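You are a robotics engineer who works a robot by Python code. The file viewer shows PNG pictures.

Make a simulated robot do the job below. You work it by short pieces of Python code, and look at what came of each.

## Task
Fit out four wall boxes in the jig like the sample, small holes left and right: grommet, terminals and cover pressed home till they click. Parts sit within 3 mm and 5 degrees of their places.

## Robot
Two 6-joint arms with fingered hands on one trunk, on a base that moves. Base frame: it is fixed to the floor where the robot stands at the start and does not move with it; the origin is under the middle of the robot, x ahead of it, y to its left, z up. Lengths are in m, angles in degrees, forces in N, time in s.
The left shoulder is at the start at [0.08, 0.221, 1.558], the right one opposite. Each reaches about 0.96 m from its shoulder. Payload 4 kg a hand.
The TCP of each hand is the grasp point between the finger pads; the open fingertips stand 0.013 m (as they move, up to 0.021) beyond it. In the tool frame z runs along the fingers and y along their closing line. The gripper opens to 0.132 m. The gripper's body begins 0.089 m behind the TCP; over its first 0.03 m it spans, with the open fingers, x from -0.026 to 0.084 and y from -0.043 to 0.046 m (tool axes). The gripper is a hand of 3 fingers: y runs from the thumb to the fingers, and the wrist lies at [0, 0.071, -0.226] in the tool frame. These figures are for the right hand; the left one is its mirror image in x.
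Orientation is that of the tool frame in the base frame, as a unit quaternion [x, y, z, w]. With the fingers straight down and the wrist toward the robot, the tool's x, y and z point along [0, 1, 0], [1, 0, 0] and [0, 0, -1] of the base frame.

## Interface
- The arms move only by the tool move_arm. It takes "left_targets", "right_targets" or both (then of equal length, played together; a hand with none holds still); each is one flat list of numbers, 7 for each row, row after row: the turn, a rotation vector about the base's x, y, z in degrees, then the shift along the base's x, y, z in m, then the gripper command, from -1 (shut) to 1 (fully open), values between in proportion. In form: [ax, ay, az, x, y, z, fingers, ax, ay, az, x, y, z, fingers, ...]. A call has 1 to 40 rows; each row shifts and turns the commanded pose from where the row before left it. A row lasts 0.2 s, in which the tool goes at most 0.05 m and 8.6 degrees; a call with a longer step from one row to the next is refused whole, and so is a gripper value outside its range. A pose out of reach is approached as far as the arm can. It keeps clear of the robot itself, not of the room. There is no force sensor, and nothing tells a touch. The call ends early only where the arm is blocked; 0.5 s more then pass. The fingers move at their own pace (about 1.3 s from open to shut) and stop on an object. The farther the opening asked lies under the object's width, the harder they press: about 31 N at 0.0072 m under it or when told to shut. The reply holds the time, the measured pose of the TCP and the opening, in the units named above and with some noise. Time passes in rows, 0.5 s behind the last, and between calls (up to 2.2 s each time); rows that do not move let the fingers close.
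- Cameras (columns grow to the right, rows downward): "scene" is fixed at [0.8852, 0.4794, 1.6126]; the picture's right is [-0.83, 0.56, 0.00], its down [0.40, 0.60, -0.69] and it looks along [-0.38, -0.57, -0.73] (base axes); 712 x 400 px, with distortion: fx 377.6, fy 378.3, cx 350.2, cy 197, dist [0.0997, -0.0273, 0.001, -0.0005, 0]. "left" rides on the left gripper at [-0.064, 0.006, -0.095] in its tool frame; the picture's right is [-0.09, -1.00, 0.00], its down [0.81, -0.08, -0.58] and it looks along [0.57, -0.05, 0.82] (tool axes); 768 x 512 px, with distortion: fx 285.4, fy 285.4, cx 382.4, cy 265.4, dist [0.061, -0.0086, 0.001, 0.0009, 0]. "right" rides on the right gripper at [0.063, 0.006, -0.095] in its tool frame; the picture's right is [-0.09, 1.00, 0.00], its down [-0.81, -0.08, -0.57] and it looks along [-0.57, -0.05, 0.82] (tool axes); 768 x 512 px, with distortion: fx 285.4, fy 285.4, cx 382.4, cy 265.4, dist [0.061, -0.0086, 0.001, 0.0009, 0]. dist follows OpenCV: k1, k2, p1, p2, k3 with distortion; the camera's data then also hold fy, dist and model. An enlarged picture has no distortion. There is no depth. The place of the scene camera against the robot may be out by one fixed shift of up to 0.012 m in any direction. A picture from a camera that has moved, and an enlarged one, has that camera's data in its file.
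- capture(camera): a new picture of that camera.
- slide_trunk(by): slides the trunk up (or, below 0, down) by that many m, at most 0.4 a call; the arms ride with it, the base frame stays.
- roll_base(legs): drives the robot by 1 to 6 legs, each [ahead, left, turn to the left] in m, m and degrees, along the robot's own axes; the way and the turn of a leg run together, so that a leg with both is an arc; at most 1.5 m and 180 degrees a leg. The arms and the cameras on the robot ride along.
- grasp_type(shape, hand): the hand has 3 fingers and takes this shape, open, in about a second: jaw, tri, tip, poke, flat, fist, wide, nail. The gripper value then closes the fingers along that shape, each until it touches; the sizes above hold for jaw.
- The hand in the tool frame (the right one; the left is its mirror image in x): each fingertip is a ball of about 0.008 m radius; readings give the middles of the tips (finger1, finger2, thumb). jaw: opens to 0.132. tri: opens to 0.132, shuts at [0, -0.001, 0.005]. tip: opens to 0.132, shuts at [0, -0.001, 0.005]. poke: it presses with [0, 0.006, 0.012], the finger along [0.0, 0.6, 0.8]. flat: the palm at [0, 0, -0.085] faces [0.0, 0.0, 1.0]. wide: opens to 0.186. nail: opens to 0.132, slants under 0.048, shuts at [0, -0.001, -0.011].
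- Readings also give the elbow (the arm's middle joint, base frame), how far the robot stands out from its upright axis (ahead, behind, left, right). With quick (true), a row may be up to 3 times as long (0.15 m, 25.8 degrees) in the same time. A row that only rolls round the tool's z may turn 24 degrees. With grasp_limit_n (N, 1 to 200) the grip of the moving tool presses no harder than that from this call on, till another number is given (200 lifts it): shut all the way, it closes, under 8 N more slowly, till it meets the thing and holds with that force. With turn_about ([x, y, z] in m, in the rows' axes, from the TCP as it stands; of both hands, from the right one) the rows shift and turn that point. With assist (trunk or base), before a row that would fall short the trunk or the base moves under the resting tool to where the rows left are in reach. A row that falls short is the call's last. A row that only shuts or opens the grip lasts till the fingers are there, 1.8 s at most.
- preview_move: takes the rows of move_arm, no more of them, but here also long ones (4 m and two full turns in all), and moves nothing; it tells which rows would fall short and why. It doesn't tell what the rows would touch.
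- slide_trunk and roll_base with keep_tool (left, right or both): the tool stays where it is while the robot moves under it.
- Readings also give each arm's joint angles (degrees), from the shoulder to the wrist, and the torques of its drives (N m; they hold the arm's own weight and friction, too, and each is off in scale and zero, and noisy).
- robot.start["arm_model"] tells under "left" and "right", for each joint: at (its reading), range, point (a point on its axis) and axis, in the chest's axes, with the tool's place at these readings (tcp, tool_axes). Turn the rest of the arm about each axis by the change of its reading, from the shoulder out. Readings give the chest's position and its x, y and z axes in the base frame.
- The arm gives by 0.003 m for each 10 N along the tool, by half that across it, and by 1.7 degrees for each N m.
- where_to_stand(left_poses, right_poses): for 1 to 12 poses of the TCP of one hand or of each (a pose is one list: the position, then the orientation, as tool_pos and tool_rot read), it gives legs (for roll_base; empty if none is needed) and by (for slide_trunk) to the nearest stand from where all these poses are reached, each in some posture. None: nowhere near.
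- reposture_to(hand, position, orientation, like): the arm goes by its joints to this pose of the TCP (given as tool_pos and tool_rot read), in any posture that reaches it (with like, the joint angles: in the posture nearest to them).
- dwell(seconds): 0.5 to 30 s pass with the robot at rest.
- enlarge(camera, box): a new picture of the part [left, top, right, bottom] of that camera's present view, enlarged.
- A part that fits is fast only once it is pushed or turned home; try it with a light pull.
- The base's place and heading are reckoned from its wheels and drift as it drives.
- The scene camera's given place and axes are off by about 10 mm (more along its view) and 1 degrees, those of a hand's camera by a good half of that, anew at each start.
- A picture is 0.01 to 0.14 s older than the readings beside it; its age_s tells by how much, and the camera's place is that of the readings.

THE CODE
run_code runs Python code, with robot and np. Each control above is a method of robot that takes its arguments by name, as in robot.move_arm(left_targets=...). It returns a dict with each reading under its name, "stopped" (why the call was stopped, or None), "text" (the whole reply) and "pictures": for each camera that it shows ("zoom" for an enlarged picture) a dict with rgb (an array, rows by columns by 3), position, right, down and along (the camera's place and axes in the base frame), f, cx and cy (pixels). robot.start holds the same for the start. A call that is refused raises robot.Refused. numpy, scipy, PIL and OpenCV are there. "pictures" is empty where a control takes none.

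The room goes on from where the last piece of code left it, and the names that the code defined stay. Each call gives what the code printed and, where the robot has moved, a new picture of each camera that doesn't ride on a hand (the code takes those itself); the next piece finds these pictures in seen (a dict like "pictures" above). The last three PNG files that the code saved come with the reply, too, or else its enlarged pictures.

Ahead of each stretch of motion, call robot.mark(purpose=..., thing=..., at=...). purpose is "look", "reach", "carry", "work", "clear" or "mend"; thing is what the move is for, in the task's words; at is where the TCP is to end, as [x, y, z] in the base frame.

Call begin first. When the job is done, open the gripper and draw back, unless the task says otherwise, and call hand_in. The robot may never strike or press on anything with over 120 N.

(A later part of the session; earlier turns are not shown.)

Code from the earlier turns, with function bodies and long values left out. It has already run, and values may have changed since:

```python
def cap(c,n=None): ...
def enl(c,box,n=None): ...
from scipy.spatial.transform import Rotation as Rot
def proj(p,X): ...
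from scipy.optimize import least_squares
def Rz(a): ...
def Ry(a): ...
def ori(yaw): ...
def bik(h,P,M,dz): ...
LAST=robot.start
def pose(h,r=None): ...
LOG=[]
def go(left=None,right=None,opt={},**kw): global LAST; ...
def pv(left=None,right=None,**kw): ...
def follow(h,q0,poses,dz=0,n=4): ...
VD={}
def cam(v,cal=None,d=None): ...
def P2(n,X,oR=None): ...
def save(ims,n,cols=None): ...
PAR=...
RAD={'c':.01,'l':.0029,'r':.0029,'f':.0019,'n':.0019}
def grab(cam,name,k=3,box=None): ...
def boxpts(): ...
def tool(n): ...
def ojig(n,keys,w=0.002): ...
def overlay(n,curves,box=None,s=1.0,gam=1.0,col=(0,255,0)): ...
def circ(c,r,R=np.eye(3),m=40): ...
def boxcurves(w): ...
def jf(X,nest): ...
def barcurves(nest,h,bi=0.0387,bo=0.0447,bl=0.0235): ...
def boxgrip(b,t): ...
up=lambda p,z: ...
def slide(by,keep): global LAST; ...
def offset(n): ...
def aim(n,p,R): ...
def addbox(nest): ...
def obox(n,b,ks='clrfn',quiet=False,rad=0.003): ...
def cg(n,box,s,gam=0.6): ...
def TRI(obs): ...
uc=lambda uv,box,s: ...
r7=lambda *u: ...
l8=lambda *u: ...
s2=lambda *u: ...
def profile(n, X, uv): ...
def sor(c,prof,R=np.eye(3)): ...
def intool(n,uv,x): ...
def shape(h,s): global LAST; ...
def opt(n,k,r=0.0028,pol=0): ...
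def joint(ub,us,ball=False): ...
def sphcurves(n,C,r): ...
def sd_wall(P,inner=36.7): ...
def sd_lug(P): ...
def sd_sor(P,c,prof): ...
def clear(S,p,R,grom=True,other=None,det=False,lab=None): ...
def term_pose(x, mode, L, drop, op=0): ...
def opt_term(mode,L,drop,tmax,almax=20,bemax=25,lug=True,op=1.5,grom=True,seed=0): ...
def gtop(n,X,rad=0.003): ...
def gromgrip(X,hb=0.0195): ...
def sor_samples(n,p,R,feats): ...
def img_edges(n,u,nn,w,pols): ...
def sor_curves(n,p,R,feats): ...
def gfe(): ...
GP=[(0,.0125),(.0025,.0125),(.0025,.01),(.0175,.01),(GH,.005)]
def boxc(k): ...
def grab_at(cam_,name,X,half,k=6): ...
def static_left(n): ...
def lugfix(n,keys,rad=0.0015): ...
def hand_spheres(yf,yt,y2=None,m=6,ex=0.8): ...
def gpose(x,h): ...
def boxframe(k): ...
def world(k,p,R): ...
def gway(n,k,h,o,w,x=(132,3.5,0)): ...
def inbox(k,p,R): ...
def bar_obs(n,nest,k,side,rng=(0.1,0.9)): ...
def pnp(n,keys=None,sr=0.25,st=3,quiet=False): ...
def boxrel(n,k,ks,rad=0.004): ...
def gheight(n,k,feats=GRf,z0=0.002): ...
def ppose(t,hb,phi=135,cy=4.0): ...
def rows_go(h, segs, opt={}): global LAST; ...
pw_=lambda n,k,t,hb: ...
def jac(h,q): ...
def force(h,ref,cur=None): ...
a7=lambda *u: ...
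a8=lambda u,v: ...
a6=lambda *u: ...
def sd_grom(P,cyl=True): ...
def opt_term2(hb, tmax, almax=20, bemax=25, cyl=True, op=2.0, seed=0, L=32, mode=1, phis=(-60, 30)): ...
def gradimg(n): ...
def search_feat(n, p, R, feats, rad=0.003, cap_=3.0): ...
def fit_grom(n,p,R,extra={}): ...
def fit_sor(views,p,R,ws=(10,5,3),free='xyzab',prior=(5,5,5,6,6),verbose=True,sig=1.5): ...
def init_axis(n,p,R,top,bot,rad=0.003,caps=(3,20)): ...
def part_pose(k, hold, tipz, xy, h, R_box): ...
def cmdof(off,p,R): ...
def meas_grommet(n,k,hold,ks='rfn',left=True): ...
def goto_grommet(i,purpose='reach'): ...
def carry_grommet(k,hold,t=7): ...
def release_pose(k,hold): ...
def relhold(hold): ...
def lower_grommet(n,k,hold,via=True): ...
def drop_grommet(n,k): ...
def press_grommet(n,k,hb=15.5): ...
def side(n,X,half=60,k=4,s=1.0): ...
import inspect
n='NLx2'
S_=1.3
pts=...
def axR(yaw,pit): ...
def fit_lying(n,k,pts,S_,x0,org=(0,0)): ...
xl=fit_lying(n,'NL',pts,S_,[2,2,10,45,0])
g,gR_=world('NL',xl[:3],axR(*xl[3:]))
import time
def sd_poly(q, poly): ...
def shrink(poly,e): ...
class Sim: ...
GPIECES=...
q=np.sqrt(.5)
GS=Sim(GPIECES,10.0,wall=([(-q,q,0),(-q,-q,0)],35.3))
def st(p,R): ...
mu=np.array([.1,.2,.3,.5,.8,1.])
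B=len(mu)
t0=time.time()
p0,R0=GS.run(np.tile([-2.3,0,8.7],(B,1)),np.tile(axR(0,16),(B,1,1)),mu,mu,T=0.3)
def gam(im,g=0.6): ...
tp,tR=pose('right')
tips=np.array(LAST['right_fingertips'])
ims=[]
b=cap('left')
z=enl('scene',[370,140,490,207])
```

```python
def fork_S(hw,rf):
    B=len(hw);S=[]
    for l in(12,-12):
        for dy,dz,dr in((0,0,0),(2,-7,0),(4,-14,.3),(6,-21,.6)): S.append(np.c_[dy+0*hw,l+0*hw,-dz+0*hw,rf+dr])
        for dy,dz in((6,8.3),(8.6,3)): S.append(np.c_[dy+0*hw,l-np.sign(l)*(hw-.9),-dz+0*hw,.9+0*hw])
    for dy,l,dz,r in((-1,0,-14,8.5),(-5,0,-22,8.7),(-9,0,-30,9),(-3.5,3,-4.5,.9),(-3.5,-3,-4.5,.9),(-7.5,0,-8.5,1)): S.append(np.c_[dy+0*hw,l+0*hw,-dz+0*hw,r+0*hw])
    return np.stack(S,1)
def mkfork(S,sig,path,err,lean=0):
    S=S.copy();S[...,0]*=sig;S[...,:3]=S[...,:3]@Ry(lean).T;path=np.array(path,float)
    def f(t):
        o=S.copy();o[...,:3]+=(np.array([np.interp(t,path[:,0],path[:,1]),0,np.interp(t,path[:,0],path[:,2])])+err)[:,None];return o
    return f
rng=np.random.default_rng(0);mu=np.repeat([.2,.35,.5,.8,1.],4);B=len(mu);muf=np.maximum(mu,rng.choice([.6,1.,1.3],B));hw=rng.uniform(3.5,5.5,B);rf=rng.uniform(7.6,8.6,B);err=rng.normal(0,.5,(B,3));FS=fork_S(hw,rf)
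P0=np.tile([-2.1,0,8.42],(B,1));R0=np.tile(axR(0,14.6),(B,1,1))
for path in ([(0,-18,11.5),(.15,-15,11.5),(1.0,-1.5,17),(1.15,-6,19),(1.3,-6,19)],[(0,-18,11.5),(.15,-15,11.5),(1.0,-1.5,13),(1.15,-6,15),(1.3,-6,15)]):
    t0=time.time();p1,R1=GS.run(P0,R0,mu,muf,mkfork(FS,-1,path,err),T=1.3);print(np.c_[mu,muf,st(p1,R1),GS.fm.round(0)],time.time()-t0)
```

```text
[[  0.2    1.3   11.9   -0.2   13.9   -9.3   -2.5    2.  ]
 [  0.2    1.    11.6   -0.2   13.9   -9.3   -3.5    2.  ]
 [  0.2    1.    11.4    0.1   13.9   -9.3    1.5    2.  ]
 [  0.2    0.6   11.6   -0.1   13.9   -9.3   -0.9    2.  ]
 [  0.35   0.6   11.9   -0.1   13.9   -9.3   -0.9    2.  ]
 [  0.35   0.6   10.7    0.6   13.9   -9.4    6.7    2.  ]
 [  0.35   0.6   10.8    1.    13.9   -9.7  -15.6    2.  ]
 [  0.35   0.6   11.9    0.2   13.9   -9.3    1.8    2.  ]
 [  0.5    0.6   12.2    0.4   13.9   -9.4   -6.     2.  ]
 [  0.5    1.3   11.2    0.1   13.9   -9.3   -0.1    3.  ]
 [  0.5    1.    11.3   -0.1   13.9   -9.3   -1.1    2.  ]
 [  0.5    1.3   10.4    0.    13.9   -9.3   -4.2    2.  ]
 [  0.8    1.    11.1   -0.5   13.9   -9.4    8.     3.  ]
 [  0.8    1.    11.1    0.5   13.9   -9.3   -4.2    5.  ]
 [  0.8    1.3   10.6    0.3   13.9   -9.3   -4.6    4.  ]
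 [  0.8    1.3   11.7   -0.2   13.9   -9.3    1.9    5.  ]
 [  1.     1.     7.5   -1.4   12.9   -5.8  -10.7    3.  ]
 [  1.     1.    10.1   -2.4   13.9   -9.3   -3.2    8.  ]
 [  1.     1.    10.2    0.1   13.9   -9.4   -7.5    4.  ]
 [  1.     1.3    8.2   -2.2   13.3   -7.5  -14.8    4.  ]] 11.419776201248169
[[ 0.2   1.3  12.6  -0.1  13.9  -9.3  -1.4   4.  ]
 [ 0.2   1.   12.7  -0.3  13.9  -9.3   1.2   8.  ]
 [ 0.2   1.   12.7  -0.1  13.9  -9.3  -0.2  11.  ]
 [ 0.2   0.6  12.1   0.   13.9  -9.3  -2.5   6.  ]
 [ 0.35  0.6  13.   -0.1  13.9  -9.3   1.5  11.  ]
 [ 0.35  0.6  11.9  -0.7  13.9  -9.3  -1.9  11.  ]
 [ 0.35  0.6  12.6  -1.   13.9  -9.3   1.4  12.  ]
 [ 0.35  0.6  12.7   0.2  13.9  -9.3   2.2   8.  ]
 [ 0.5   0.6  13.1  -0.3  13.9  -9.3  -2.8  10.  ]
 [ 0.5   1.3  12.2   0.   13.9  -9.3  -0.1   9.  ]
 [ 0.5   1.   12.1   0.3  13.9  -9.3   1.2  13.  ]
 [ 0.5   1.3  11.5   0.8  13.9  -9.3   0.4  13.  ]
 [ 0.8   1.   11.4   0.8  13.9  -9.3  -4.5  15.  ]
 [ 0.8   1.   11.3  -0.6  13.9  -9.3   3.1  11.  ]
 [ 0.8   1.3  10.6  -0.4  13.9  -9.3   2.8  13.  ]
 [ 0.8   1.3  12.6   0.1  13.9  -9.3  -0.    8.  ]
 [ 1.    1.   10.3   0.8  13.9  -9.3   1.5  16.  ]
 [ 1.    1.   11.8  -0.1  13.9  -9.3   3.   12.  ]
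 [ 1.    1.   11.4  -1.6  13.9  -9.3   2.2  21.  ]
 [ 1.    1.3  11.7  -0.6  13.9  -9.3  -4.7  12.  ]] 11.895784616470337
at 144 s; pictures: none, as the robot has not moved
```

```python
def arc2(pc,u,th1=75,a=8.0,T=1.2,drop=0):
    piv=np.array([pc-2.0,1.2]);P=[]
    def pt(a,u,th): th=np.radians(th);v=np.array([a,u+12.5]);return piv+[v[0]*np.cos(th)-v[1]*np.sin(th),v[0]*np.sin(th)+v[1]*np.cos(th)]
    P.append((0,*(pt(a,u,-9.3)+[0,2.0])))
    for k,th in enumerate(np.linspace(-9.3,th1,12)): P.append((0.1+k/11*T,*(pt(a,u,th)+[0,.3])))
    l=P[-1];P.append((l[0]+.25,l[1]-4,l[2]+5));return P
def ok(p,R): return (np.hypot(p[:,0],p[:,1])<1.5)&(R[:,2,2]>.985)&(p[:,2]<4)
for pc,u,th1 in((14.0,14.3,55),(14.0,13.3,55)):
    path=arc2(pc,u,th1,T=.9);print(np.array(path).round(1)[[0,1,3,6,9,12,13]].tolist())
    P0=np.c_[pc+rng.normal(0,.6,B),rng.normal(0,.6,B),np.full(B,13.95)];R0=np.array([axR(rng.normal(0,3),-9.3) for _ in range(B)])
    p1,R1=GS.run(P0,R0,mu,muf,mkfork(FS,-1,path,err),T=1.45);print(np.c_[mu,muf,hw.round(1),rf.round(1),err[:,2].round(1),st(p1,R1),GS.fm.round(0),ok(p1,R1)])
```

```text
[[0.0, 24.2, 28.4], [0.1, 24.2, 26.7], [0.3, 18.9, 28.6], [0.5, 10.4, 29.4], [0.8, 2.0, 27.6], [1.0, -5.4, 23.4], [1.2, -9.4, 28.4]]
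[[  0.2    1.3    5.1    8.3   -0.    -2.2   -0.4    8.4   14.6   10.5   67.     0.  ]
 [  0.2    1.     3.5    8.     0.2   -1.8   -0.1    8.3   15.3    4.1   17.     0.  ]
 [  0.2    1.     5.2    7.7   -0.6   -2.3    0.1    8.4   14.2   -1.9   96.     0.  ]
 [  0.2    0.6    3.6    8.3   -0.6   -2.2    0.3    8.4   14.6   -6.9   23.     0.  ]
 [  0.35   0.6    5.     8.1    0.2    0.4   -0.1    1.2   90.     0.    51.     1.  ]
 [  0.35   0.6    3.9    7.9    0.7    4.4   -0.    11.2   -0.    -0.2    5.     0.  ]
 [  0.35   0.6    5.2    8.1    0.    -1.2   -0.1    8.4   15.9    4.5   72.     0.  ]
 [  0.35   0.6    4.6    8.5   -0.3   -1.2    0.3    8.4   16.5  -15.8   54.     0.  ]
 [  0.5    0.6    4.1    8.5   -0.3   -1.    -0.5    8.4   17.4   23.9   36.     0.  ]
 [  0.5    1.3    4.3    8.     1.     5.1   -0.1   11.6   -1.3   -0.9   12.     0.  ]
 [  0.5    1.     3.6    8.2   -0.2   -0.9   -0.6    8.4   18.7   31.3   13.     0.  ]
 [  0.5    1.3    3.7    7.9    0.3   -0.9   -0.2    8.6   16.1   15.3   11.     0.  ]
 [  0.8    1.     4.8    8.2   -0.4   -0.2    0.     8.9   14.4   -4.1   69.     0.  ]
 [  0.8    1.     4.8    7.9    0.8   -0.    -0.4    1.2   90.    -0.    25.     1.  ]
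 [  0.8    1.3    4.7    8.     0.1   -2.4   -0.     6.4   52.7    0.2   43.     0.  ]
 [  0.8    1.3    4.3    8.5   -0.3   -0.3    0.     8.8   14.7   -0.6   37.     0.  ]
 [  1.     1.     5.5    7.8    0.3   -2.2    0.2    6.3   55.9   -2.6   72.     0.  ]
 [  1.     1.     5.5    8.2   -0.5   -0.2    0.     8.9   14.5    0.2   98.     0.  ]
 [  1.     1.     4.9    7.7   -0.4   -2.5   -0.1    6.5   50.6    1.5   66.     0.  ]
 [  1.     1.3    4.8    8.4    0.2    1.3    0.     9.8   10.6    0.3   40.     0.  ]]
[[0.0, 24.1, 27.4], [0.1, 24.1, 25.7], [0.3, 18.9, 27.6], [0.5, 10.7, 28.5], [0.8, 2.7, 26.8], [1.0, -4.5, 22.9], [1.2, -8.5, 27.9]]
[[  0.2    1.3    5.1    8.3   -0.    -2.4   -0.7    8.4   14.6   14.8  113.     0.  ]
 [  0.2    1.     3.5    8.     0.2   -1.9   -0.9    8.3   16.2   23.7   19.     0.  ]
 [  0.2    1.     5.2    7.7   -0.6   -2.2    0.5    8.4   14.7  -12.7  118.     0.  ]
 [  0.2    0.6    3.6    8.3   -0.6   -2.2   -0.5    8.4   14.7   12.4   46.     0.  ]
 [  0.35   0.6    5.     8.1    0.2   -1.4   -0.1    8.4   15.9    2.2   92.     0.  ]
 [  0.35   0.6    3.9    7.9    0.7   -1.2    0.6    8.4   17.4  -23.8   24.     0.  ]
 [  0.35   0.6    5.2    8.1    0.    -2.1   -0.3    8.3   15.     9.7   98.     0.  ]
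 [  0.35   0.6    4.6    8.5   -0.3    1.6   -0.1   11.2    0.    -3.   105.     0.  ]
 [  0.5    0.6    4.1    8.5   -0.3   -2.    -0.6    8.4   15.4   16.3   66.     0.  ]
 [  0.5    1.3    4.3    8.     1.    -1.1    0.2    8.4   16.1   -8.4   30.     0.  ]
 [  0.5    1.     3.6    8.2   -0.2   -1.2   -0.3    8.4   16.5   15.2   43.     0.  ]
 [  0.5    1.3    3.7    7.9    0.3   -0.6   -0.2    8.7   15.7   14.    31.     0.  ]
 [  0.8    1.     4.8    8.2   -0.4   -1.1    0.     8.4   15.9   -1.4  114.     0.  ]
 [  0.8    1.     4.8    7.9    0.8    0.6    0.     9.3   12.6    3.1   54.     0.  ]
 [  0.8    1.3    4.7    8.     0.1   -0.4   -0.     8.8   15.1    5.8   88.     0.  ]
 [  0.8    1.3    4.3    8.5   -0.3   -0.8   -0.     8.6   15.4    1.5   95.     0.  ]
 [  1.     1.     5.5    7.8    0.3    0.3    0.     9.2   13.3    4.9  106.     0.  ]
 [  1.     1.     5.5    8.2   -0.5   -0.3    0.     8.8   14.7   -1.7  138.     0.  ]
 [  1.     1.     4.9    7.7   -0.4   -1.1   -0.1    8.4   15.9    4.2   99.     0.  ]
 [  1.     1.3    4.8    8.4    0.2   -1.4   -0.2    8.4   16.     6.7   85.     0.  ]]
at 144 s; pictures: none, as the robot has not moved
```

```python
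def arc3(pc,itf,a0=0.0,th1=50,T=0.8,rel=0.0,end=(-5,4)):
    piv=np.array([pc-2.0,1.2]);P=[]
    def pt(th):
        t=np.radians(th);R2=np.array([[np.cos(t),-np.sin(t)],[np.sin(t),np.cos(t)]])
        c=(np.array([2.5,0])+R2@[0,22.6]) if th<0 else R2@[2.5,22.6]
        return piv+c+[a0,6.5-itf+rel*max(0,th)/50]
    P.append((0,*(pt(-9.3)+[0,itf+1.5])))
    for k,th in enumerate(np.linspace(-9.3,th1,12)): P.append((0.1+k/11*T,*pt(th)))
    l=P[-1];P.append((l[0]+.3,l[1]+end[0],l[2]+end[1]));return P
mu=np.repeat([.2,.35,.5,.8,1.],8);B=len(mu);muf=np.maximum(mu,rng.choice([.6,1.,1.3],B));hw=rng.uniform(3.5,5.5,B);rf=rng.uniform(7.7,8.4,B);err=rng.normal(0,.45,(B,3));FS=fork_S(hw,rf)
for pc,kw in((14.0,dict(itf=1.2)),(14.0,dict(itf=1.2,a0=-2.5)),(14.0,dict(itf=1.2,a0=2))):
    path=arc3(pc,**kw);print(np.array(path).round(1)[[0,1,3,6,9,12,13]].tolist())
    P0=np.c_[pc+rng.normal(0,.6,B),rng.normal(0,.6,B),np.full(B,13.95)];R0=np.array([axR(rng.normal(0,3),-9.3) for _ in range(B)])
    p1,R1=GS.run(P0,R0,mu,muf,mkfork(FS,-1,path,err),T=1.4);print(ok(p1,R1).reshape(5,8).sum(1));print(st(p1,R1)[:,[0,3]].round(0).astype(int).reshape(5,16))
```

```text
[[0.0, 18.2, 31.5], [0.1, 18.2, 28.8], [0.2, 13.9, 29.2], [0.5, 7.5, 28.8], [0.7, 1.5, 26.7], [0.9, -3.7, 22.9], [1.2, -8.7, 26.9]]
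[0 0 0 0 1]
[[  14   -9   14  -10   13  -10   16   -9   12  -10   15   -9    4    0   13   -9]
 [   0   56   14   -9   14   -9   13  -11   19  -11    0   38    0   62   15  -10]
 [  20  -11   15   -9   14   -9   18  -10   17  -10   15   -9    0   74   18  -13]
 [  16   -9    6   -6   14   -9   15   -9   14   -9   13   -9   -1   42   12   -9]
 [  15   -9   16   -9   12 -137   13   -9   13   -9   -1   35    0   89    1    0]]
[[0.0, 15.7, 31.5], [0.1, 15.7, 28.8], [0.2, 11.4, 29.2], [0.5, 5.0, 28.8], [0.7, -1.0, 26.7], [0.9, -6.2, 22.9], [1.2, -11.2, 26.9]]
[0 0 0 0 0]
[[ 16  -9  16 -10  16 -10  17  -9  15  -9  16  -9  12 -10  14  -9]
 [ 15 -10  14  -9  16  -9  15  -9  16  -9  14  -9  14 -10  15 -10]
 [ 14  -9  15  -9  14  -9  15 -10  13  -9  16  -9  12  -9  14  -9]
 [ 14 -10  20 -12  14  -9  14  -9  14  -9  13  -9  15 -10  14  -9]
 [ 14 -10  14  -9  13 -10  16  -9  14  -9  14  -9  14  -9  14  -9]]
[[0.0, 20.2, 31.5], [0.1, 20.2, 28.8], [0.2, 15.9, 29.2], [0.5, 9.5, 28.8], [0.7, 3.5, 26.7], [0.9, -1.7, 22.9], [1.2, -6.7, 26.9]]
[0 1 3 0 1]
[[  12   -9   11  -10    2    4    1   75    3    0   16   -9   11  -10   16   -9]
 [   1   82   13  -10    4  -20   -1   18   13   -9    8  -43   14 -103    9   23]
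 [   1   75    1   72   12  -10    6   20    0   87   13   -9    0   83    0   86]
 [  16   -9    1   73    6   22    1   76   10  -11   12   -9    7   19    1   74]
 [   8   14    6   24    1   75    9   28   13   -9    0   83   11  -58    1   76]]
at 144 s; pictures: none, as the robot has not moved
```

```python
mu=np.array([.2,.35,.5,.8,1.]);B=5;muf=np.maximum(mu,1.0);FS=fork_S(np.full(B,4.5),np.full(B,8.));err=np.zeros((B,3))
for kw in(dict(itf=1.2,a0=0),dict(itf=2,a0=1.5)):
    path=arc3(14,**kw);P0=np.tile([14,0.1,13.9],(B,1));R0=np.tile(axR(1,-9.3),(B,1,1))
    p1,R1=GS.run(P0,R0,mu,muf,mkfork(FS,-1,path,err),T=1.4,it=40,kk=2,rec=20)
    for j,(p,a) in enumerate(GS.out): print(round(j*.08,2),[(round(p[i,0],1),round(p[i,1],1),round(np.degrees(np.arctan2(a[i,2],a[i,0]))),round(np.degrees(np.arcsin(a[i,1])))) for i in range(B)].__repr__().replace('np.float64',''))
    print(GS.fm)
```

```text
0.0 [((14.0), (0.1), -9, 1), ((14.0), (0.1), -9, 1), ((14.0), (0.1), -9, 1), ((14.0), (0.1), -9, 1), ((14.0), (0.1), -9, 1)]
0.08 [((14.0), (0.4), -9, 0), ((14.0), (0.4), -9, 0), ((14.0), (0.4), -9, 1), ((14.0), (0.4), -9, 1), ((14.0), (0.4), -9, 1)]
0.16 [((12.6), (0.2), -6, 0), ((12.9), (0.4), -4, 1), ((12.9), (0.4), -4, 1), ((12.9), (0.4), -4, 1), ((12.9), (0.4), -4, 1)]
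0.24 [((11.3), (0.2), 0, 0), ((11.5), (0.4), 2, 1), ((11.5), (0.4), 2, 1), ((11.5), (0.4), 2, 1), ((11.5), (0.4), 2, 1)]
0.32 [((9.9), (0.2), 6, 1), ((10.2), (0.4), 8, 1), ((10.2), (0.4), 8, 1), ((10.2), (0.4), 8, 1), ((10.2), (0.4), 8, 1)]
0.4 [((8.6), (0.2), 12, 1), ((8.8), (0.5), 15, 1), ((8.8), (0.4), 14, 1), ((8.8), (0.4), 14, 1), ((8.8), (0.4), 14, 1)]
0.48 [((7.3), (0.2), 19, 1), ((7.5), (0.5), 21, 1), ((7.5), (0.5), 21, 1), ((7.5), (0.5), 21, 1), ((7.5), (0.5), 21, 1)]
0.56 [((6.6), (0.1), 29, 1), ((6.3), (0.5), 27, 2), ((6.3), (0.5), 27, 2), ((6.3), (0.5), 27, 2), ((6.3), (0.5), 27, 2)]
0.64 [((5.5), (0.2), 36, 2), ((5.2), (0.3), 34, 2), ((5.1), (0.5), 33, 2), ((5.1), (0.5), 33, 2), ((5.1), (0.5), 33, 2)]
0.72 [((3.8), (0.4), 47, 1), ((4.1), (0.3), 41, 3), ((3.9), (0.4), 40, 3), ((3.9), (0.4), 40, 3), ((3.9), (0.4), 40, 3)]
0.8 [((3.0), (0.6), 55, -3), ((3.1), (0.8), 51, -3), ((2.9), (0.6), 47, 2), ((2.9), (0.6), 47, 2), ((2.9), (0.6), 47, 2)]
0.88 [((2.4), (0.2), 60, 0), ((2.7), (0.5), 58, -2), ((2.5), (0.8), 57, -3), ((1.8), (1.3), 56, -3), ((1.8), (1.3), 56, -3)]
0.96 [((1.8), (0.0), 65, 0), ((1.8), (-0.1), 65, 0), ((1.8), (0.3), 65, -1), ((1.4), (1.2), 60, -7), ((1.5), (1.2), 59, -7)]
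1.04 [((1.2), (-0.0), 71, 0), ((1.2), (0.0), 71, 0), ((1.2), (0.0), 71, 0), ((0.5), (0.7), 67, -3), ((0.9), (0.9), 64, -8)]
1.12 [((0.8), (0.0), 77, 0), ((0.8), (0.0), 77, 0), ((0.8), (-0.0), 77, 0), ((0.0), (0.3), 73, -1), ((-0.1), (0.2), 72, -1)]
1.2 [((0.3), (-0.0), 90, 0), ((0.4), (0.0), 90, 0), ((0.4), (-0.0), 90, 0), ((-0.1), (0.0), 76, 0), ((-0.2), (0.0), 75, -3)]
1.28 [((0.4), (-0.0), 90, 0), ((0.4), (0.0), 90, 0), ((0.4), (0.0), 90, 0), ((-0.1), (0.0), 76, 0), ((-0.2), (0.0), 75, -3)]
1.36 [((0.4), (-0.0), 90, 0), ((0.4), (0.0), 90, 0), ((0.4), (0.0), 90, 0), ((-0.1), (0.0), 76, 0), ((-0.2), (0.0), 75, -3)]
[14.925  15.1604 15.0533 15.0533 15.0533]
0.0 [((14.0), (0.1), -9, 1), ((14.0), (0.1), -9, 1), ((14.0), (0.1), -9, 1), ((14.0), (0.1), -9, 1), ((14.0), (0.1), -9, 1)]
0.08 [((14.1), (0.6), -9, 0), ((14.0), (0.6), -9, 0), ((14.0), (0.6), -9, 0), ((14.0), (0.6), -9, 0), ((14.0), (0.6), -9, 0)]
0.16 [((12.3), (0.0), -8, 0), ((12.9), (0.6), -4, 1), ((12.8), (0.5), -4, 1), ((12.8), (0.5), -4, 1), ((12.8), (0.5), -4, 1)]
0.24 [((10.9), (0.0), -2, 0), ((11.4), (0.4), 3, 2), ((11.4), (0.4), 3, 3), ((11.4), (0.4), 3, 3), ((11.4), (0.4), 3, 3)]
0.32 [((9.5), (0.0), 5, 0), ((10.0), (0.4), 9, 3), ((10.0), (0.3), 9, 3), ((10.0), (0.3), 9, 3), ((10.0), (0.3), 9, 3)]
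0.4 [((8.2), (0.0), 11, 0), ((8.6), (0.4), 16, 4), ((8.6), (0.3), 16, 4), ((8.6), (0.3), 16, 4), ((8.6), (0.3), 16, 4)]
0.48 [((6.8), (0.0), 17, 0), ((7.2), (0.3), 22, 5), ((7.2), (0.3), 22, 5), ((7.2), (0.3), 22, 5), ((7.2), (0.3), 22, 5)]
0.56 [((6.2), (-0.0), 32, 0), ((6.0), (0.4), 29, 6), ((5.9), (0.4), 29, 6), ((5.9), (0.4), 29, 6), ((5.9), (0.4), 29, 6)]
0.64 [((5.3), (0.0), 39, 0), ((4.8), (0.5), 35, 5), ((4.8), (0.5), 35, 5), ((4.8), (0.5), 35, 5), ((4.8), (0.5), 35, 5)]
0.72 [((4.7), (0.0), 47, 0), ((3.7), (0.7), 42, 5), ((3.7), (0.7), 42, 5), ((3.7), (0.7), 42, 5), ((3.7), (0.7), 42, 5)]
0.8 [((3.7), (0.0), 52, 0), ((3.8), (-0.2), 52, 4), ((2.7), (0.8), 49, 5), ((2.7), (0.8), 49, 5), ((2.7), (0.8), 49, 5)]
0.88 [((2.7), (0.0), 58, 0), ((2.8), (-0.3), 58, 5), ((2.6), (0.6), 57, 5), ((2.1), (0.8), 56, 5), ((2.1), (0.8), 56, 5)]
0.96 [((2.6), (0.0), 59, 0), ((2.6), (-0.5), 58, 3), ((2.5), (0.2), 59, 2), ((2.0), (0.4), 58, 2), ((2.0), (0.4), 58, 2)]
1.04 [((1.9), (-0.0), 65, 0), ((1.9), (-0.1), 65, 0), ((1.9), (0.0), 65, 0), ((1.6), (0.6), 63, -3), ((1.6), (0.6), 63, -3)]
1.12 [((1.3), (0.0), 71, 0), ((1.3), (0.0), 71, 0), ((1.3), (0.0), 71, 0), ((1.0), (0.4), 69, -2), ((1.0), (0.4), 69, -2)]
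1.2 [((0.8), (-0.0), 76, 0), ((0.8), (0.0), 76, 0), ((0.8), (-0.0), 76, 0), ((0.6), (0.3), 75, -1), ((0.6), (0.3), 75, -1)]
1.28 [((0.8), (0.0), 76, 0), ((0.8), (0.0), 76, 0), ((0.8), (-0.0), 76, 0), ((0.6), (0.3), 75, -1), ((0.6), (0.3), 75, -1)]
1.36 [((0.8), (0.0), 76, 0), ((0.8), (0.0), 76, 0), ((0.8), (-0.0), 76, 0), ((0.6), (0.3), 75, -1), ((0.6), (0.3), 75, -1)]
[22.8073 22.8256 22.5533 22.5533 22.5533]
at 144 s; pictures: none, as the robot has not moved
```

```python
mu=np.repeat([.2,.35,.5,.8,1.],10);B=len(mu);muf=np.maximum(mu,rng.choice([.7,1.,1.3],B));hw=rng.uniform(3.5,5.5,B);rf=rng.uniform(7.7,8.4,B);err=rng.normal(0,.45,(B,3));FS=fork_S(hw,rf)
E0=np.c_[rng.normal(0,.5,B),rng.normal(0,.6,B),np.full(B,13.95)];R0=np.array([axR(rng.normal(0,3),-9.3) for _ in range(B)])
t0=time.time()
for pc,kw in((14.0,dict(itf=2,a0=1.5,end=(-10,4))),(14.0,dict(itf=3,a0=1.5,rel=1.5,end=(-10,4)))):
    path=arc3(pc,**kw);print(np.array(path).round(1)[[0,1,3,6,9,12,13]].tolist())
    p1,R1=GS.run(E0+[pc,0,0],R0,mu,muf,mkfork(FS,-1,path,err),T=1.36,it=36,kk=2,K=8);print(ok(p1,R1).reshape(5,-1).sum(1),time.time()-t0);print(st(p1,R1)[:,[0,3]].round(0).astype(int).reshape(5,-1))
```

```text
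[[0.0, 19.7, 31.5], [0.1, 19.7, 28.0], [0.2, 15.4, 28.4], [0.5, 9.0, 28.0], [0.7, 3.0, 25.9], [0.9, -2.2, 22.1], [1.2, -12.2, 26.1]]
[5 7 8 5 4] 30.234880685806274
[[  0  90  -9  52   0  90  -2  14  -2  14 -10  44   0  90  -7  56   0  90   0  90]
 [  0  90   0  90   0  90   0  90   0  90   3   0  -1  74   0  90   0   0   0  90]
 [  0  90  13  16   0  90   0  90   0  14   0  90   0  90   0  90   0  90   0  90]
 [  0  90   0  90   0  90   0  77   0  90   0  76   0  76   0  90  -1  72  -9  50]
 [  0  74   0  90   0   0   0  90   0  78   0  90   0  79   0  76   0  90   0  14]]
[[0.0, 19.7, 31.5], [0.1, 19.7, 27.0], [0.2, 15.4, 27.4], [0.5, 9.0, 27.5], [0.7, 3.0, 25.9], [0.9, -2.2, 22.6], [1.2, -12.2, 26.6]]
[5 8 8 2 3] 60.601452112197876
[[  0  90 -10  49   0  90  -1  15   0  90  -2  15  -2  14 -11  38   0  90   0  90]
 [  0  90   0  90  -2  14   0  90   0  90   0  90  -4  10   0  90   0  90   0  90]
 [  0  90   0  75   0  90   0  90 -10  44   0  90   0  90   0  90   0  90   0  90]
 [  0  90   0  77  -2  15   0  76   0  90   0  74   0  76   0  77   0  73 -12  31]
 [  0  79   0  90  -1  72   0  90   0  77   0  90   0  75   0  78   0  78  -8  56]]
at 144 s; pictures: none, as the robot has not moved
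```

```python
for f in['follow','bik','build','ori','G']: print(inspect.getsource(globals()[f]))
print([ (j['range']) for j in robot.start['arm_model']['right']['joints']] if 'joints' in robot.start['arm_model']['right'] else robot.start['arm_model']['right'])
FB=np.array([0,23.,16.]);SA=43.4
def forkpose(s,z,lat=0,sa=None):
    sa=SA if sa is None else sa;R=ori(sa+180);return world('NL',Rz(sa)@np.array([s,lat,z])-R@FB,R)
for s_,z_ in((-17,70),(-17,11.5),(20,28)):
    p,R=forkpose(s_,z_);print(p);pv(None,[(p,R,None)])
```

```text
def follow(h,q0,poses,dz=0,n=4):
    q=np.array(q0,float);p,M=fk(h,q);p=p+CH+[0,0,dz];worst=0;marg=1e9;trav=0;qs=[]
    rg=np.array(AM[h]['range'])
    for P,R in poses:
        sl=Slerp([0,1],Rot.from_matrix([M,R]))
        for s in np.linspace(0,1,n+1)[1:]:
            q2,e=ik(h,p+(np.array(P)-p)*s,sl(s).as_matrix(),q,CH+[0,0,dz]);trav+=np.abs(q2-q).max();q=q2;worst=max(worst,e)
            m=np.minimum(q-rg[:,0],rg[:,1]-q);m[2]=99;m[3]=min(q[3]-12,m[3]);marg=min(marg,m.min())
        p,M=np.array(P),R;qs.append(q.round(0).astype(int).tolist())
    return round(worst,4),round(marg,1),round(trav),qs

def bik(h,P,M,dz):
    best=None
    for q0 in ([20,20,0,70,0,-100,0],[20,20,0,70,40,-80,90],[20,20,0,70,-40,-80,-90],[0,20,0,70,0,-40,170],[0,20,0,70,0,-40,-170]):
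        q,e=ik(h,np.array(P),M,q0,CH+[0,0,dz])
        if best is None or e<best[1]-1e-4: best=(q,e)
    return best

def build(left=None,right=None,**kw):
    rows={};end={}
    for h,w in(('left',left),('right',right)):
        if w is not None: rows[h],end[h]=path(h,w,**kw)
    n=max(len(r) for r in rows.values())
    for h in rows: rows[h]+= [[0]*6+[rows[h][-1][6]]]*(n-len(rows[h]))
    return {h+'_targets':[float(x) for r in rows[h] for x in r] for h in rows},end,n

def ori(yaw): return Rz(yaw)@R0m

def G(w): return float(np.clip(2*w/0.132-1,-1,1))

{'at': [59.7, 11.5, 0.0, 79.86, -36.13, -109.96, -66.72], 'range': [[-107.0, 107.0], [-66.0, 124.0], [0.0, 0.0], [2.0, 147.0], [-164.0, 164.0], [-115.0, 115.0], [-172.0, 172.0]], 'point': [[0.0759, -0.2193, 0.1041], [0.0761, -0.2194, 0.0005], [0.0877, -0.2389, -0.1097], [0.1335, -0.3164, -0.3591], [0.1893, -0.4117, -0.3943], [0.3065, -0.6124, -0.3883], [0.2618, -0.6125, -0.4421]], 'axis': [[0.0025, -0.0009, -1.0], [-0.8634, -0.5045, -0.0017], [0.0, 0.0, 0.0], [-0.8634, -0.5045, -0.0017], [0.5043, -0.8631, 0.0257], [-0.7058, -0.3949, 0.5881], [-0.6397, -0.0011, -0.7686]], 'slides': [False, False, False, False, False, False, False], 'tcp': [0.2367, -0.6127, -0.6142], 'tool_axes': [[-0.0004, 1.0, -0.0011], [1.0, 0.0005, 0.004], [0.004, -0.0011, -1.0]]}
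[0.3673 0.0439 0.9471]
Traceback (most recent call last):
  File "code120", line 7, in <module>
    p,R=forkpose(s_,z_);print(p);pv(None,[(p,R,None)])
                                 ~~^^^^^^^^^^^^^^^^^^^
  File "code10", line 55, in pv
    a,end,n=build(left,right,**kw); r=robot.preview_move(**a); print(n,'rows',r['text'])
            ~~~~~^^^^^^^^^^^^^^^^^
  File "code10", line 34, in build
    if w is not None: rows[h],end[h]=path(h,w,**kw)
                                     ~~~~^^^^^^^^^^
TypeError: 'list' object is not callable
at 144 s; pictures: none, as the robot has not moved
```

```python
import linecache,ast,types
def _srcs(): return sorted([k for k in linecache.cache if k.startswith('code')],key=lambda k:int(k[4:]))
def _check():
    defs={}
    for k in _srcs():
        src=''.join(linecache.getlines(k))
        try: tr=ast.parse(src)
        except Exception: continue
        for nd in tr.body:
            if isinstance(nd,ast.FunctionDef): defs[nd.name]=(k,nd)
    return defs
_defs=_check();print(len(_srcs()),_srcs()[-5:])
print('shadowed',[(k,v[0]) for k,v in _defs.items() if not isinstance(globals().get(k),types.FunctionType)])
import symtable
_new=set()
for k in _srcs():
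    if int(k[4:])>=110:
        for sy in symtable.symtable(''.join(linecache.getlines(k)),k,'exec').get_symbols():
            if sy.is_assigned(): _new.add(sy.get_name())
def _gl(co):
    import dis;o={i.argval for i in dis.get_instructions(co) if i.opname=='LOAD_GLOBAL'}
    for c in co.co_consts:
        if isinstance(c,types.CodeType): o|=_gl(c)
    return o
for k,v in list(globals().items()):
    if isinstance(v,types.FunctionType) and v.__code__.co_filename.startswith('code') and int(v.__code__.co_filename[4:])<110:
        x=_gl(v.__code__)&_new
        if x: print(k,v.__code__.co_filename,x)
print(sorted(_new))
```

```text
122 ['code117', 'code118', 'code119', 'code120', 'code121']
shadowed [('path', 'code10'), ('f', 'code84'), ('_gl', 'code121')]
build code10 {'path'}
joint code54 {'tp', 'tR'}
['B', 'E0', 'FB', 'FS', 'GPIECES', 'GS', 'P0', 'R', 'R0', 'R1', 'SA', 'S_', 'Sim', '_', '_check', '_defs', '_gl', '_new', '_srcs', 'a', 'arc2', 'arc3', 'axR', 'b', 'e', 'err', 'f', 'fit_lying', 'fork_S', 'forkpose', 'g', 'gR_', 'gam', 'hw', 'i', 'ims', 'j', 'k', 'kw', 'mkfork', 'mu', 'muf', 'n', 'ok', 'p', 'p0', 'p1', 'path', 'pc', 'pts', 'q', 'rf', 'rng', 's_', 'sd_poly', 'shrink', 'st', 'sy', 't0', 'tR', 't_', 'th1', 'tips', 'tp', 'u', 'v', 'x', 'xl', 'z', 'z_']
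at 144 s; pictures: none, as the robot has not moved
```

```python
def restore(name):
    k,nd=_defs[name];exec(compile(ast.Module([nd],[]),k,'exec'),globals())
restore('path')
for s_,z_ in((-17,70),(-17,11.5),(20,28)):
    p,R=forkpose(s_,z_);print(p);pv(None,[(p,R,None)])
    for dz in(0,-0.1,-0.2): print(dz,follow('right',bik('right',*pose('right'),dz)[0] if dz else LAST['right_joint angles'],[(p,R)],dz))
print(follow('left',LAST['left_joint angles'],[forkpose(-17,70),forkpose(-17,11),forkpose(20,28)]))
```

```text
[0.3673 0.0439 0.9471]
15 rows every row is in reach
right fingertips at the last pose, as now bent (base frame): [[0.316, 0.006, 0.94], [0.304, 0.027, 0.941], [0.422, 0.079, 0.941]]
0 (np.float64(0.0), np.float64(12.0), 80, [[-46, -9, 0, 104, -13, -57, -160]])
-0.1 (np.float64(0.0), np.float64(8.2), 74, [[-46, -7, 0, 119, -11, -73, -164]])
-0.2 (np.float64(0.0), np.float64(4.8), 69, [[-46, 0, 0, 130, -10, -91, -167]])
[0.3673 0.0439 0.8886]
15 rows every row is in reach
right fingertips at the last pose, as now bent (base frame): [[0.316, 0.006, 0.882], [0.304, 0.027, 0.883], [0.422, 0.079, 0.883]]
0 (np.float64(0.0), np.float64(15.0), 77, [[-46, -8, 0, 93, -14, -47, -157]])
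-0.1 (np.float64(0.0), np.float64(10.3), 72, [[-46, -9, 0, 111, -12, -63, -162]])
-0.2 (np.float64(0.0), np.float64(6.8), 67, [[-46, -5, 0, 124, -11, -80, -165]])
[0.3996 0.0619 0.9051]
15 rows every row is in reach
right fingertips at the last pose, as now bent (base frame): [[0.349, 0.024, 0.898], [0.337, 0.045, 0.899], [0.455, 0.097, 0.899]]
0 (np.float64(0.0), np.float64(11.9), 80, [[-44, -3, 0, 91, -12, -49, -160]])
-0.1 (np.float64(0.0), np.float64(7.9), 74, [[-44, -3, 0, 108, -10, -66, -164]])
-0.2 (np.float64(0.0), np.float64(4.9), 69, [[-44, 1, 0, 120, -9, -83, -167]])
(np.float64(0.158), np.float64(0.0), 101, [[-3, -30, 0, 109, 35, -28, 172], [-6, -26, 0, 96, 38, -20, 172], [-3, -23, 0, 98, 34, -25, 172]])
at 144 s; pictures: scene
```

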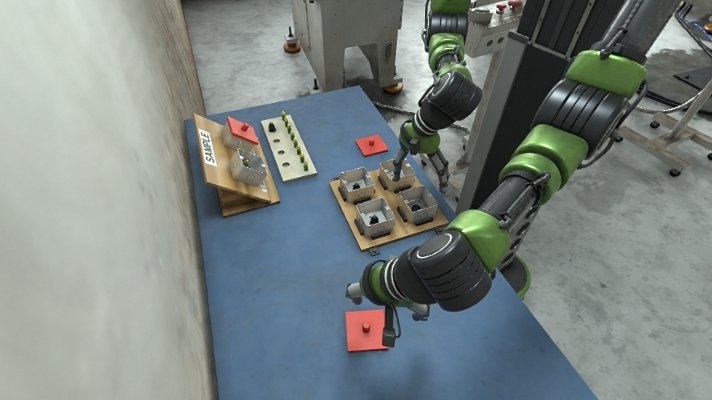

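```python
def forkpose(s,z,lat=0,sa=None,lean=2):
    sa=SA if sa is None else sa;R=Rz(sa)@Ry(lean)@ori(180);return world('NL',Rz(sa)@np.array([s,lat,z])-R@FB,R)
p,R=forkpose(-16,66);p=p-[0,0.002,0.001]
robot.mark(purpose='mend',thing='toppled grommet',at=p.tolist())
shape('right','flat')
go(None,[(p,R,None)])
print(LAST['right_fingertips'])
cap('right');grab('right','K1',3,[230,60,630,380]);save(cg('K1',[0,0,9999,9999],1.0,0.55),'a.png')
```

```text
right t 144.9 pos [0.3647 0.037  0.9756] err mm [-0.7  3.7  0.6] rot err [0.04 0.02 0.01] open 0.0001 q [-48.2, 0.7, 0.0, 100.3, -32.9, -107.0, -80.3] chest z 1.5575
flat [[0.0108, 0.0266, 0.0156], [-0.0129, 0.0257, 0.016], [-0.0002, 0.0237, 0.0012]]
right t 148.5 pos [0.3688 0.0472 0.9427] err mm [0.2 4.6 1.4] rot err [-0.3  -0.07 -0.18] open 0.0001 q [-45.7, -7.7, 0.0, 102.6, -12.2, -58.7, -160.4] chest z 1.5575
[[0.0108, 0.0266, 0.0156], [-0.0129, 0.0257, 0.016], [-0.0002, 0.0237, 0.0012]]
at 148 s; pictures: scene, a.png
```

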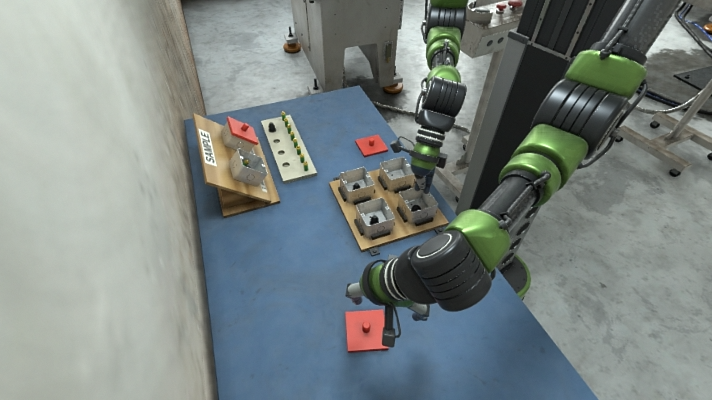

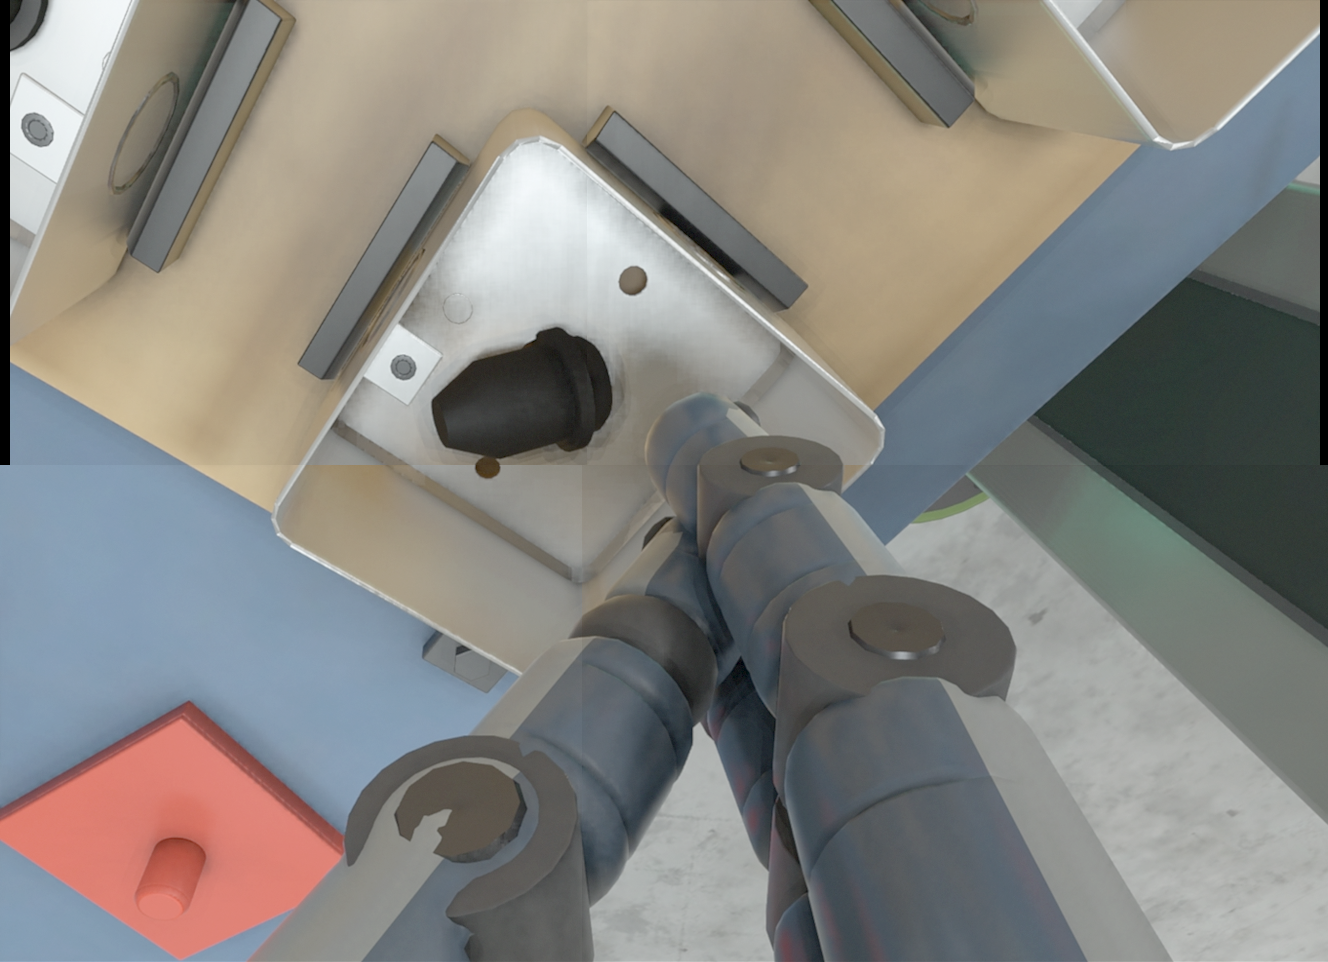

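```python
def tipsavg(h='right',n=8):
    T_=[];
    for _ in range(n):
        r_=robot.capture(camera='scene')
        if h+'_fingertips' not in r_: print(r_.keys());return None
        T_.append(r_[h+'_fingertips'])
    T_=np.array(T_)*1000;return T_.mean(0).round(2),T_.std(0).round(2)
print(tipsavg())
boxrel('K1','NL','rfn');tp,tR=tool('K1');print(inbox('NL',tp,tR))
g,gR_=world('NL',Rz(SA)@[-2.1,0,8.4],axR(SA,14.6))
balls=[circ(tp+tR@np.array(t_),0.008,cam('K1')[1]) for t_ in LAST['right_fingertips']]
save(overlay('K1',sor(g,GP+[(-0.0065,.0078),(-0.004,.0097)],gR_)+boxcurves(boxframe('NL'))+balls,s=1.7,gam=.45),'a.png')
grab_at('left','K1L',tp+tR@[0,0.025,0.0],30,6);static_left('K1L')
balls=[circ(tp+tR@np.array(t_),0.008,cam('K1L')[1]) for t_ in LAST['right_fingertips']]
save(overlay('K1L',balls+boxcurves(boxframe('NL'))[3:6],s=1.7,gam=.6)[::-1,::-1].copy(),'b.png')
```

```text
dict_keys(['stopped', 'text', 'taken', 'pictures'])
None
K1 pose corr (base) mm [ 3.  -2.1 -3.7] deg [1.29 1.04 2.51] cost 203.9
offset [ 0.   2.2 -1.1]
(array([ 5.463 ,  5.3808, 79.0741]), array([[ 0.717 , -0.6955, -0.0461],
       [-0.6966, -0.7173, -0.0131],
       [-0.024 ,  0.0415, -0.9989]]))
at 148 s; pictures: a.png, b.png
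```

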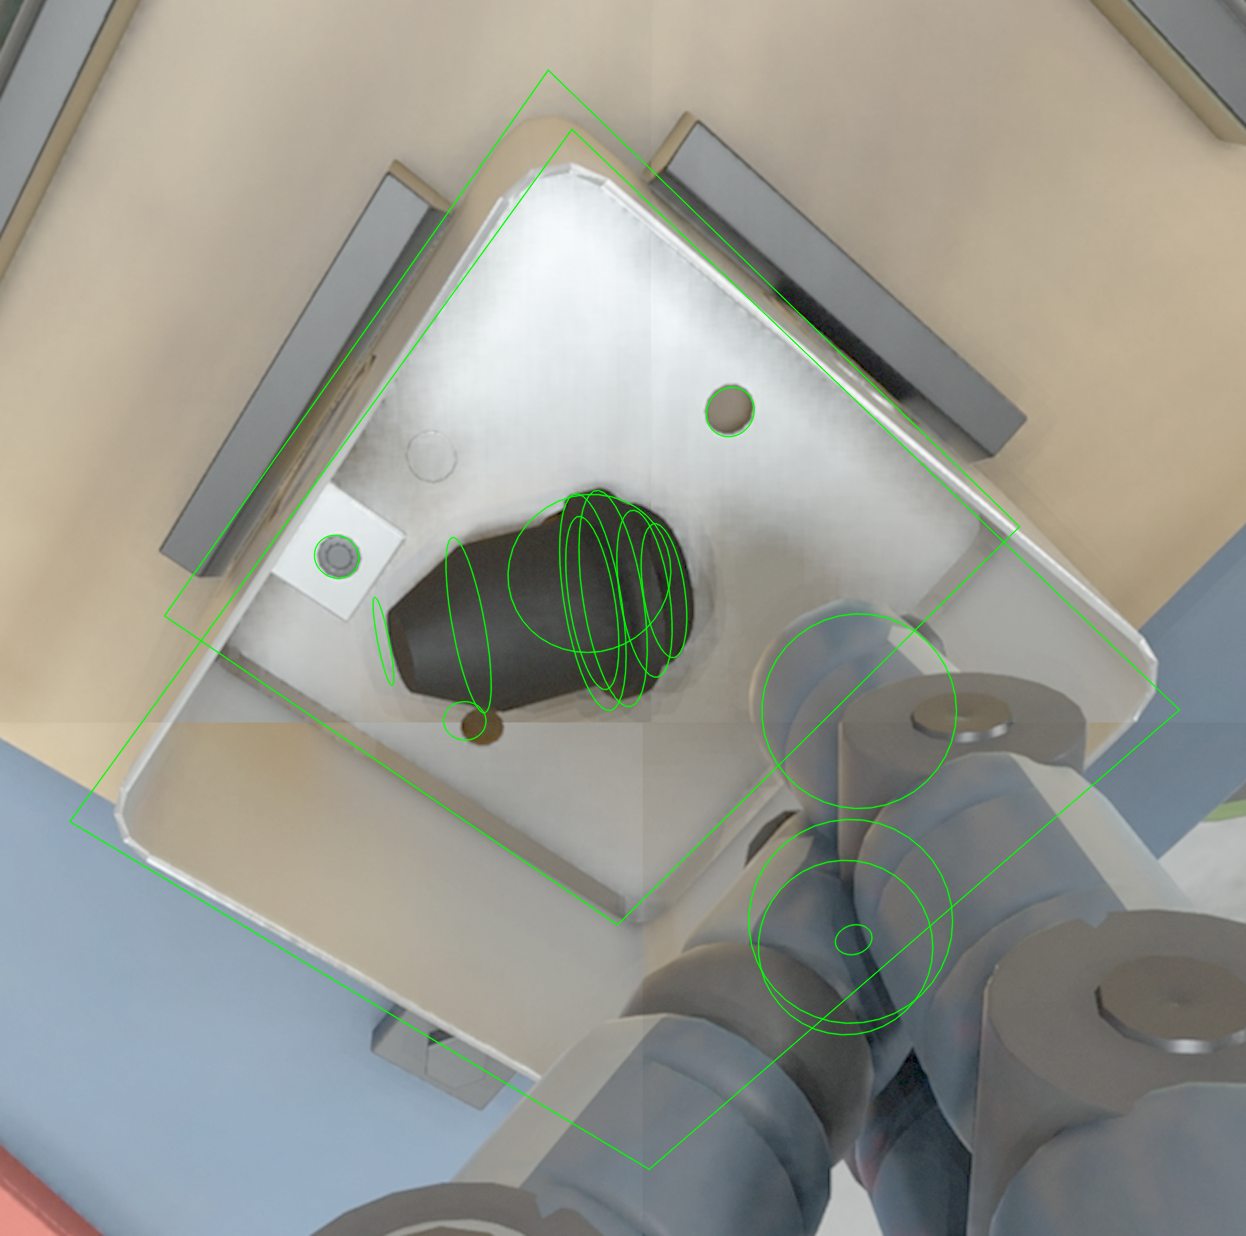

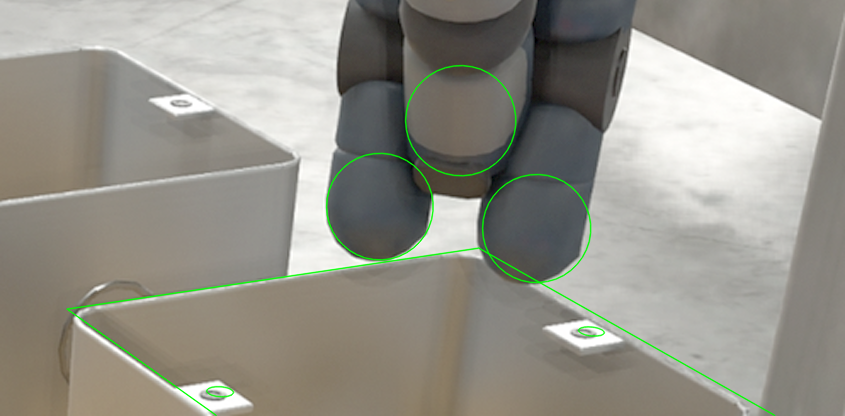

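```python
VD.pop('K1');boxrel('K1','NL','lrf',rad=0.003);tp,tR=tool('K1');print(inbox('NL',tp,tR))
g,gR_=world('NL',Rz(SA)@[-2.1,0,8.4],axR(SA,14.6))
balls=[circ(tp+tR@np.array(t_),0.008,cam('K1')[1]) for t_ in LAST['right_fingertips']]
save(overlay('K1',sor(g,GP+[(-0.0065,.0078),(-0.004,.0097)],gR_)+boxcurves(boxframe('NL'))+balls,s=1.5,gam=.45),'a.png')
print(RAD,PAR['H'],boxpts())
print([l_['right_fingertips'] for l_ in LOG if l_.get('right_shape')=='flat'])
```

```text
K1 pose corr (base) mm [-1.2 -0.9  0.5] deg [ 0.14 -0.03 -0.21] cost 1.5
offset [0.3 3.  1.4]
(array([ 5.5212,  6.214 , 81.5748]), array([[ 0.6834, -0.7296, -0.024 ],
       [-0.73  , -0.6829, -0.0263],
       [ 0.0028,  0.0356, -0.9994]]))
{'c': 0.01, 'l': 0.00275, 'r': 0.00275, 'f': 0.0019, 'n': 0.0019} 0.04934552539854009 {'c': (0, 0, 0), 'l': (0, 0.025, 0), 'r': (0, -0.025, 0), 'f': (np.float64(0.03250126762887389), 0, np.float64(0.04934552539854009)), 'n': (np.float64(-0.03250126762887389), 0, np.float64(0.04934552539854009))}
[[[0.0122, 0.0225, 0.0159], [-0.012, 0.0236, 0.016], [0.0005, 0.0221, 0.0021]], [[0.0119, 0.0234, 0.0158], [-0.012, 0.0254, 0.0159], [-0.0005, 0.0219, 0.001]], [[0.0108, 0.0266, 0.0156], [-0.0129, 0.0257, 0.016], [-0.0002, 0.0237, 0.0012]], [[0.0108, 0.0266, 0.0156], [-0.0129, 0.0257, 0.016], [-0.0002, 0.0237, 0.0012]]]
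at 148 s; pictures: a.png
```

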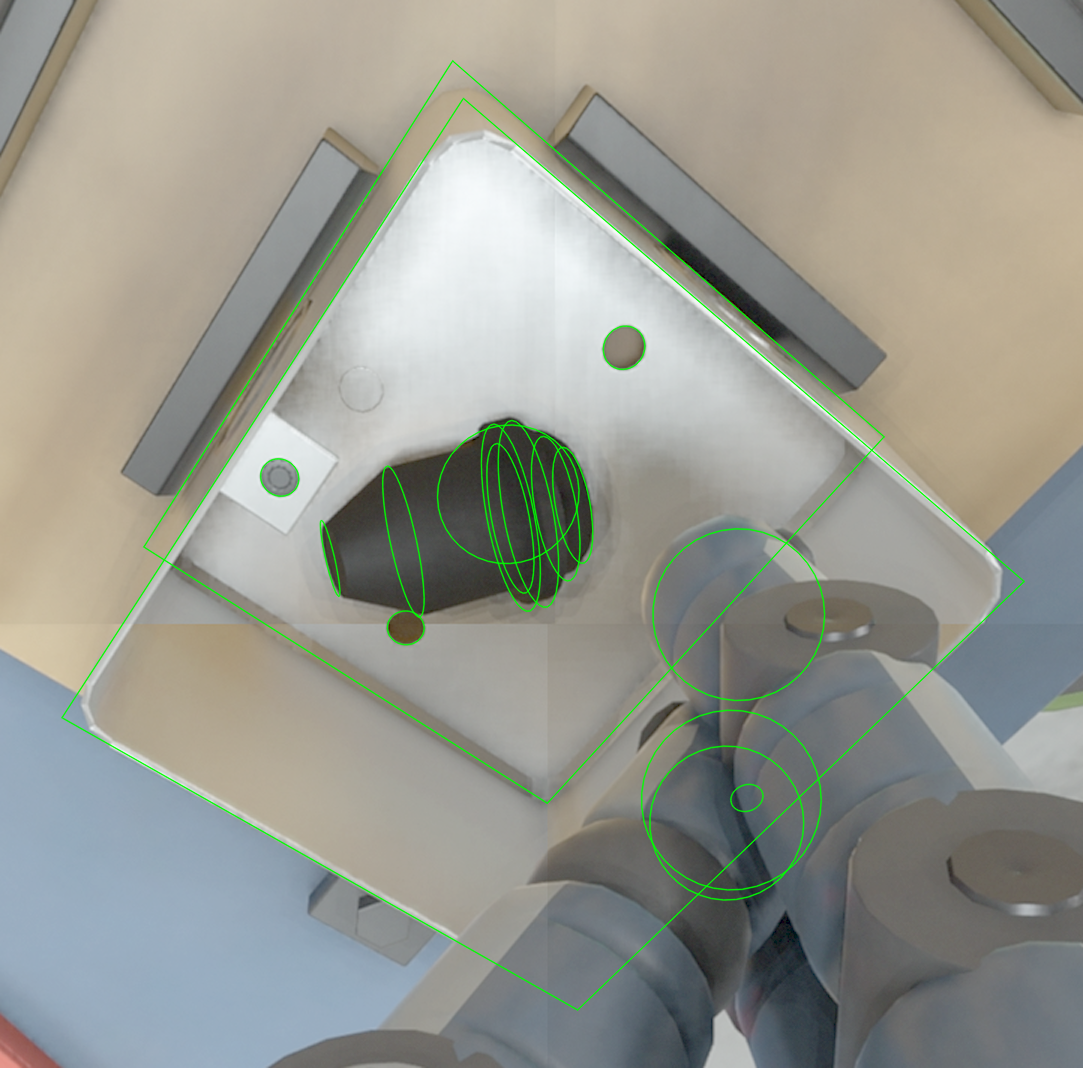

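```python
FB=np.array([0,25.6,15.9]);OFK=offset('K1');OFK=(OFK[0],np.eye(3))
def fk_(s,z,lat=0,sa=None,lean=2): return cmdof(OFK,*forkpose(s,z,lat,sa,lean))
robot.mark(purpose='mend',thing='toppled grommet',at=fk_(0.3,15)[0].tolist())
ref=LAST
rows_go('right',[(*fk_(-16,50),None,2),(*fk_(-17,24),None,3),(*fk_(-17.2,12),None,3)])
print(force('right',ref))
cap('right');grab('right','K2',3,[230,90,630,400]);save(cg('K2',[0,0,9999,9999],1.0,0.5),'a.png')
```

```text
right t 150.4 pos [0.3696 0.0468 0.8888] err mm [0.  4.5 2.1] rot err [-0.15 -0.03 -0.18] open 0.0001 q [-45.7, -6.7, 0.0, 92.5, -13.7, -49.9, -158.0] chest z 1.5575
   tips [[0.0108, 0.0266, 0.0156], [-0.0129, 0.0257, 0.016], [-0.0002, 0.0237, 0.0012]] tq [0.1, 7.83, -0.32, 7.47, -0.2, 0.39, 0.1]
(array([-0.5, -0.1,  0.1]), array([-1.17,  0.4 , -0.18, -0.06, -0.03,  0.12]))
at 150 s; pictures: scene, a.png
```

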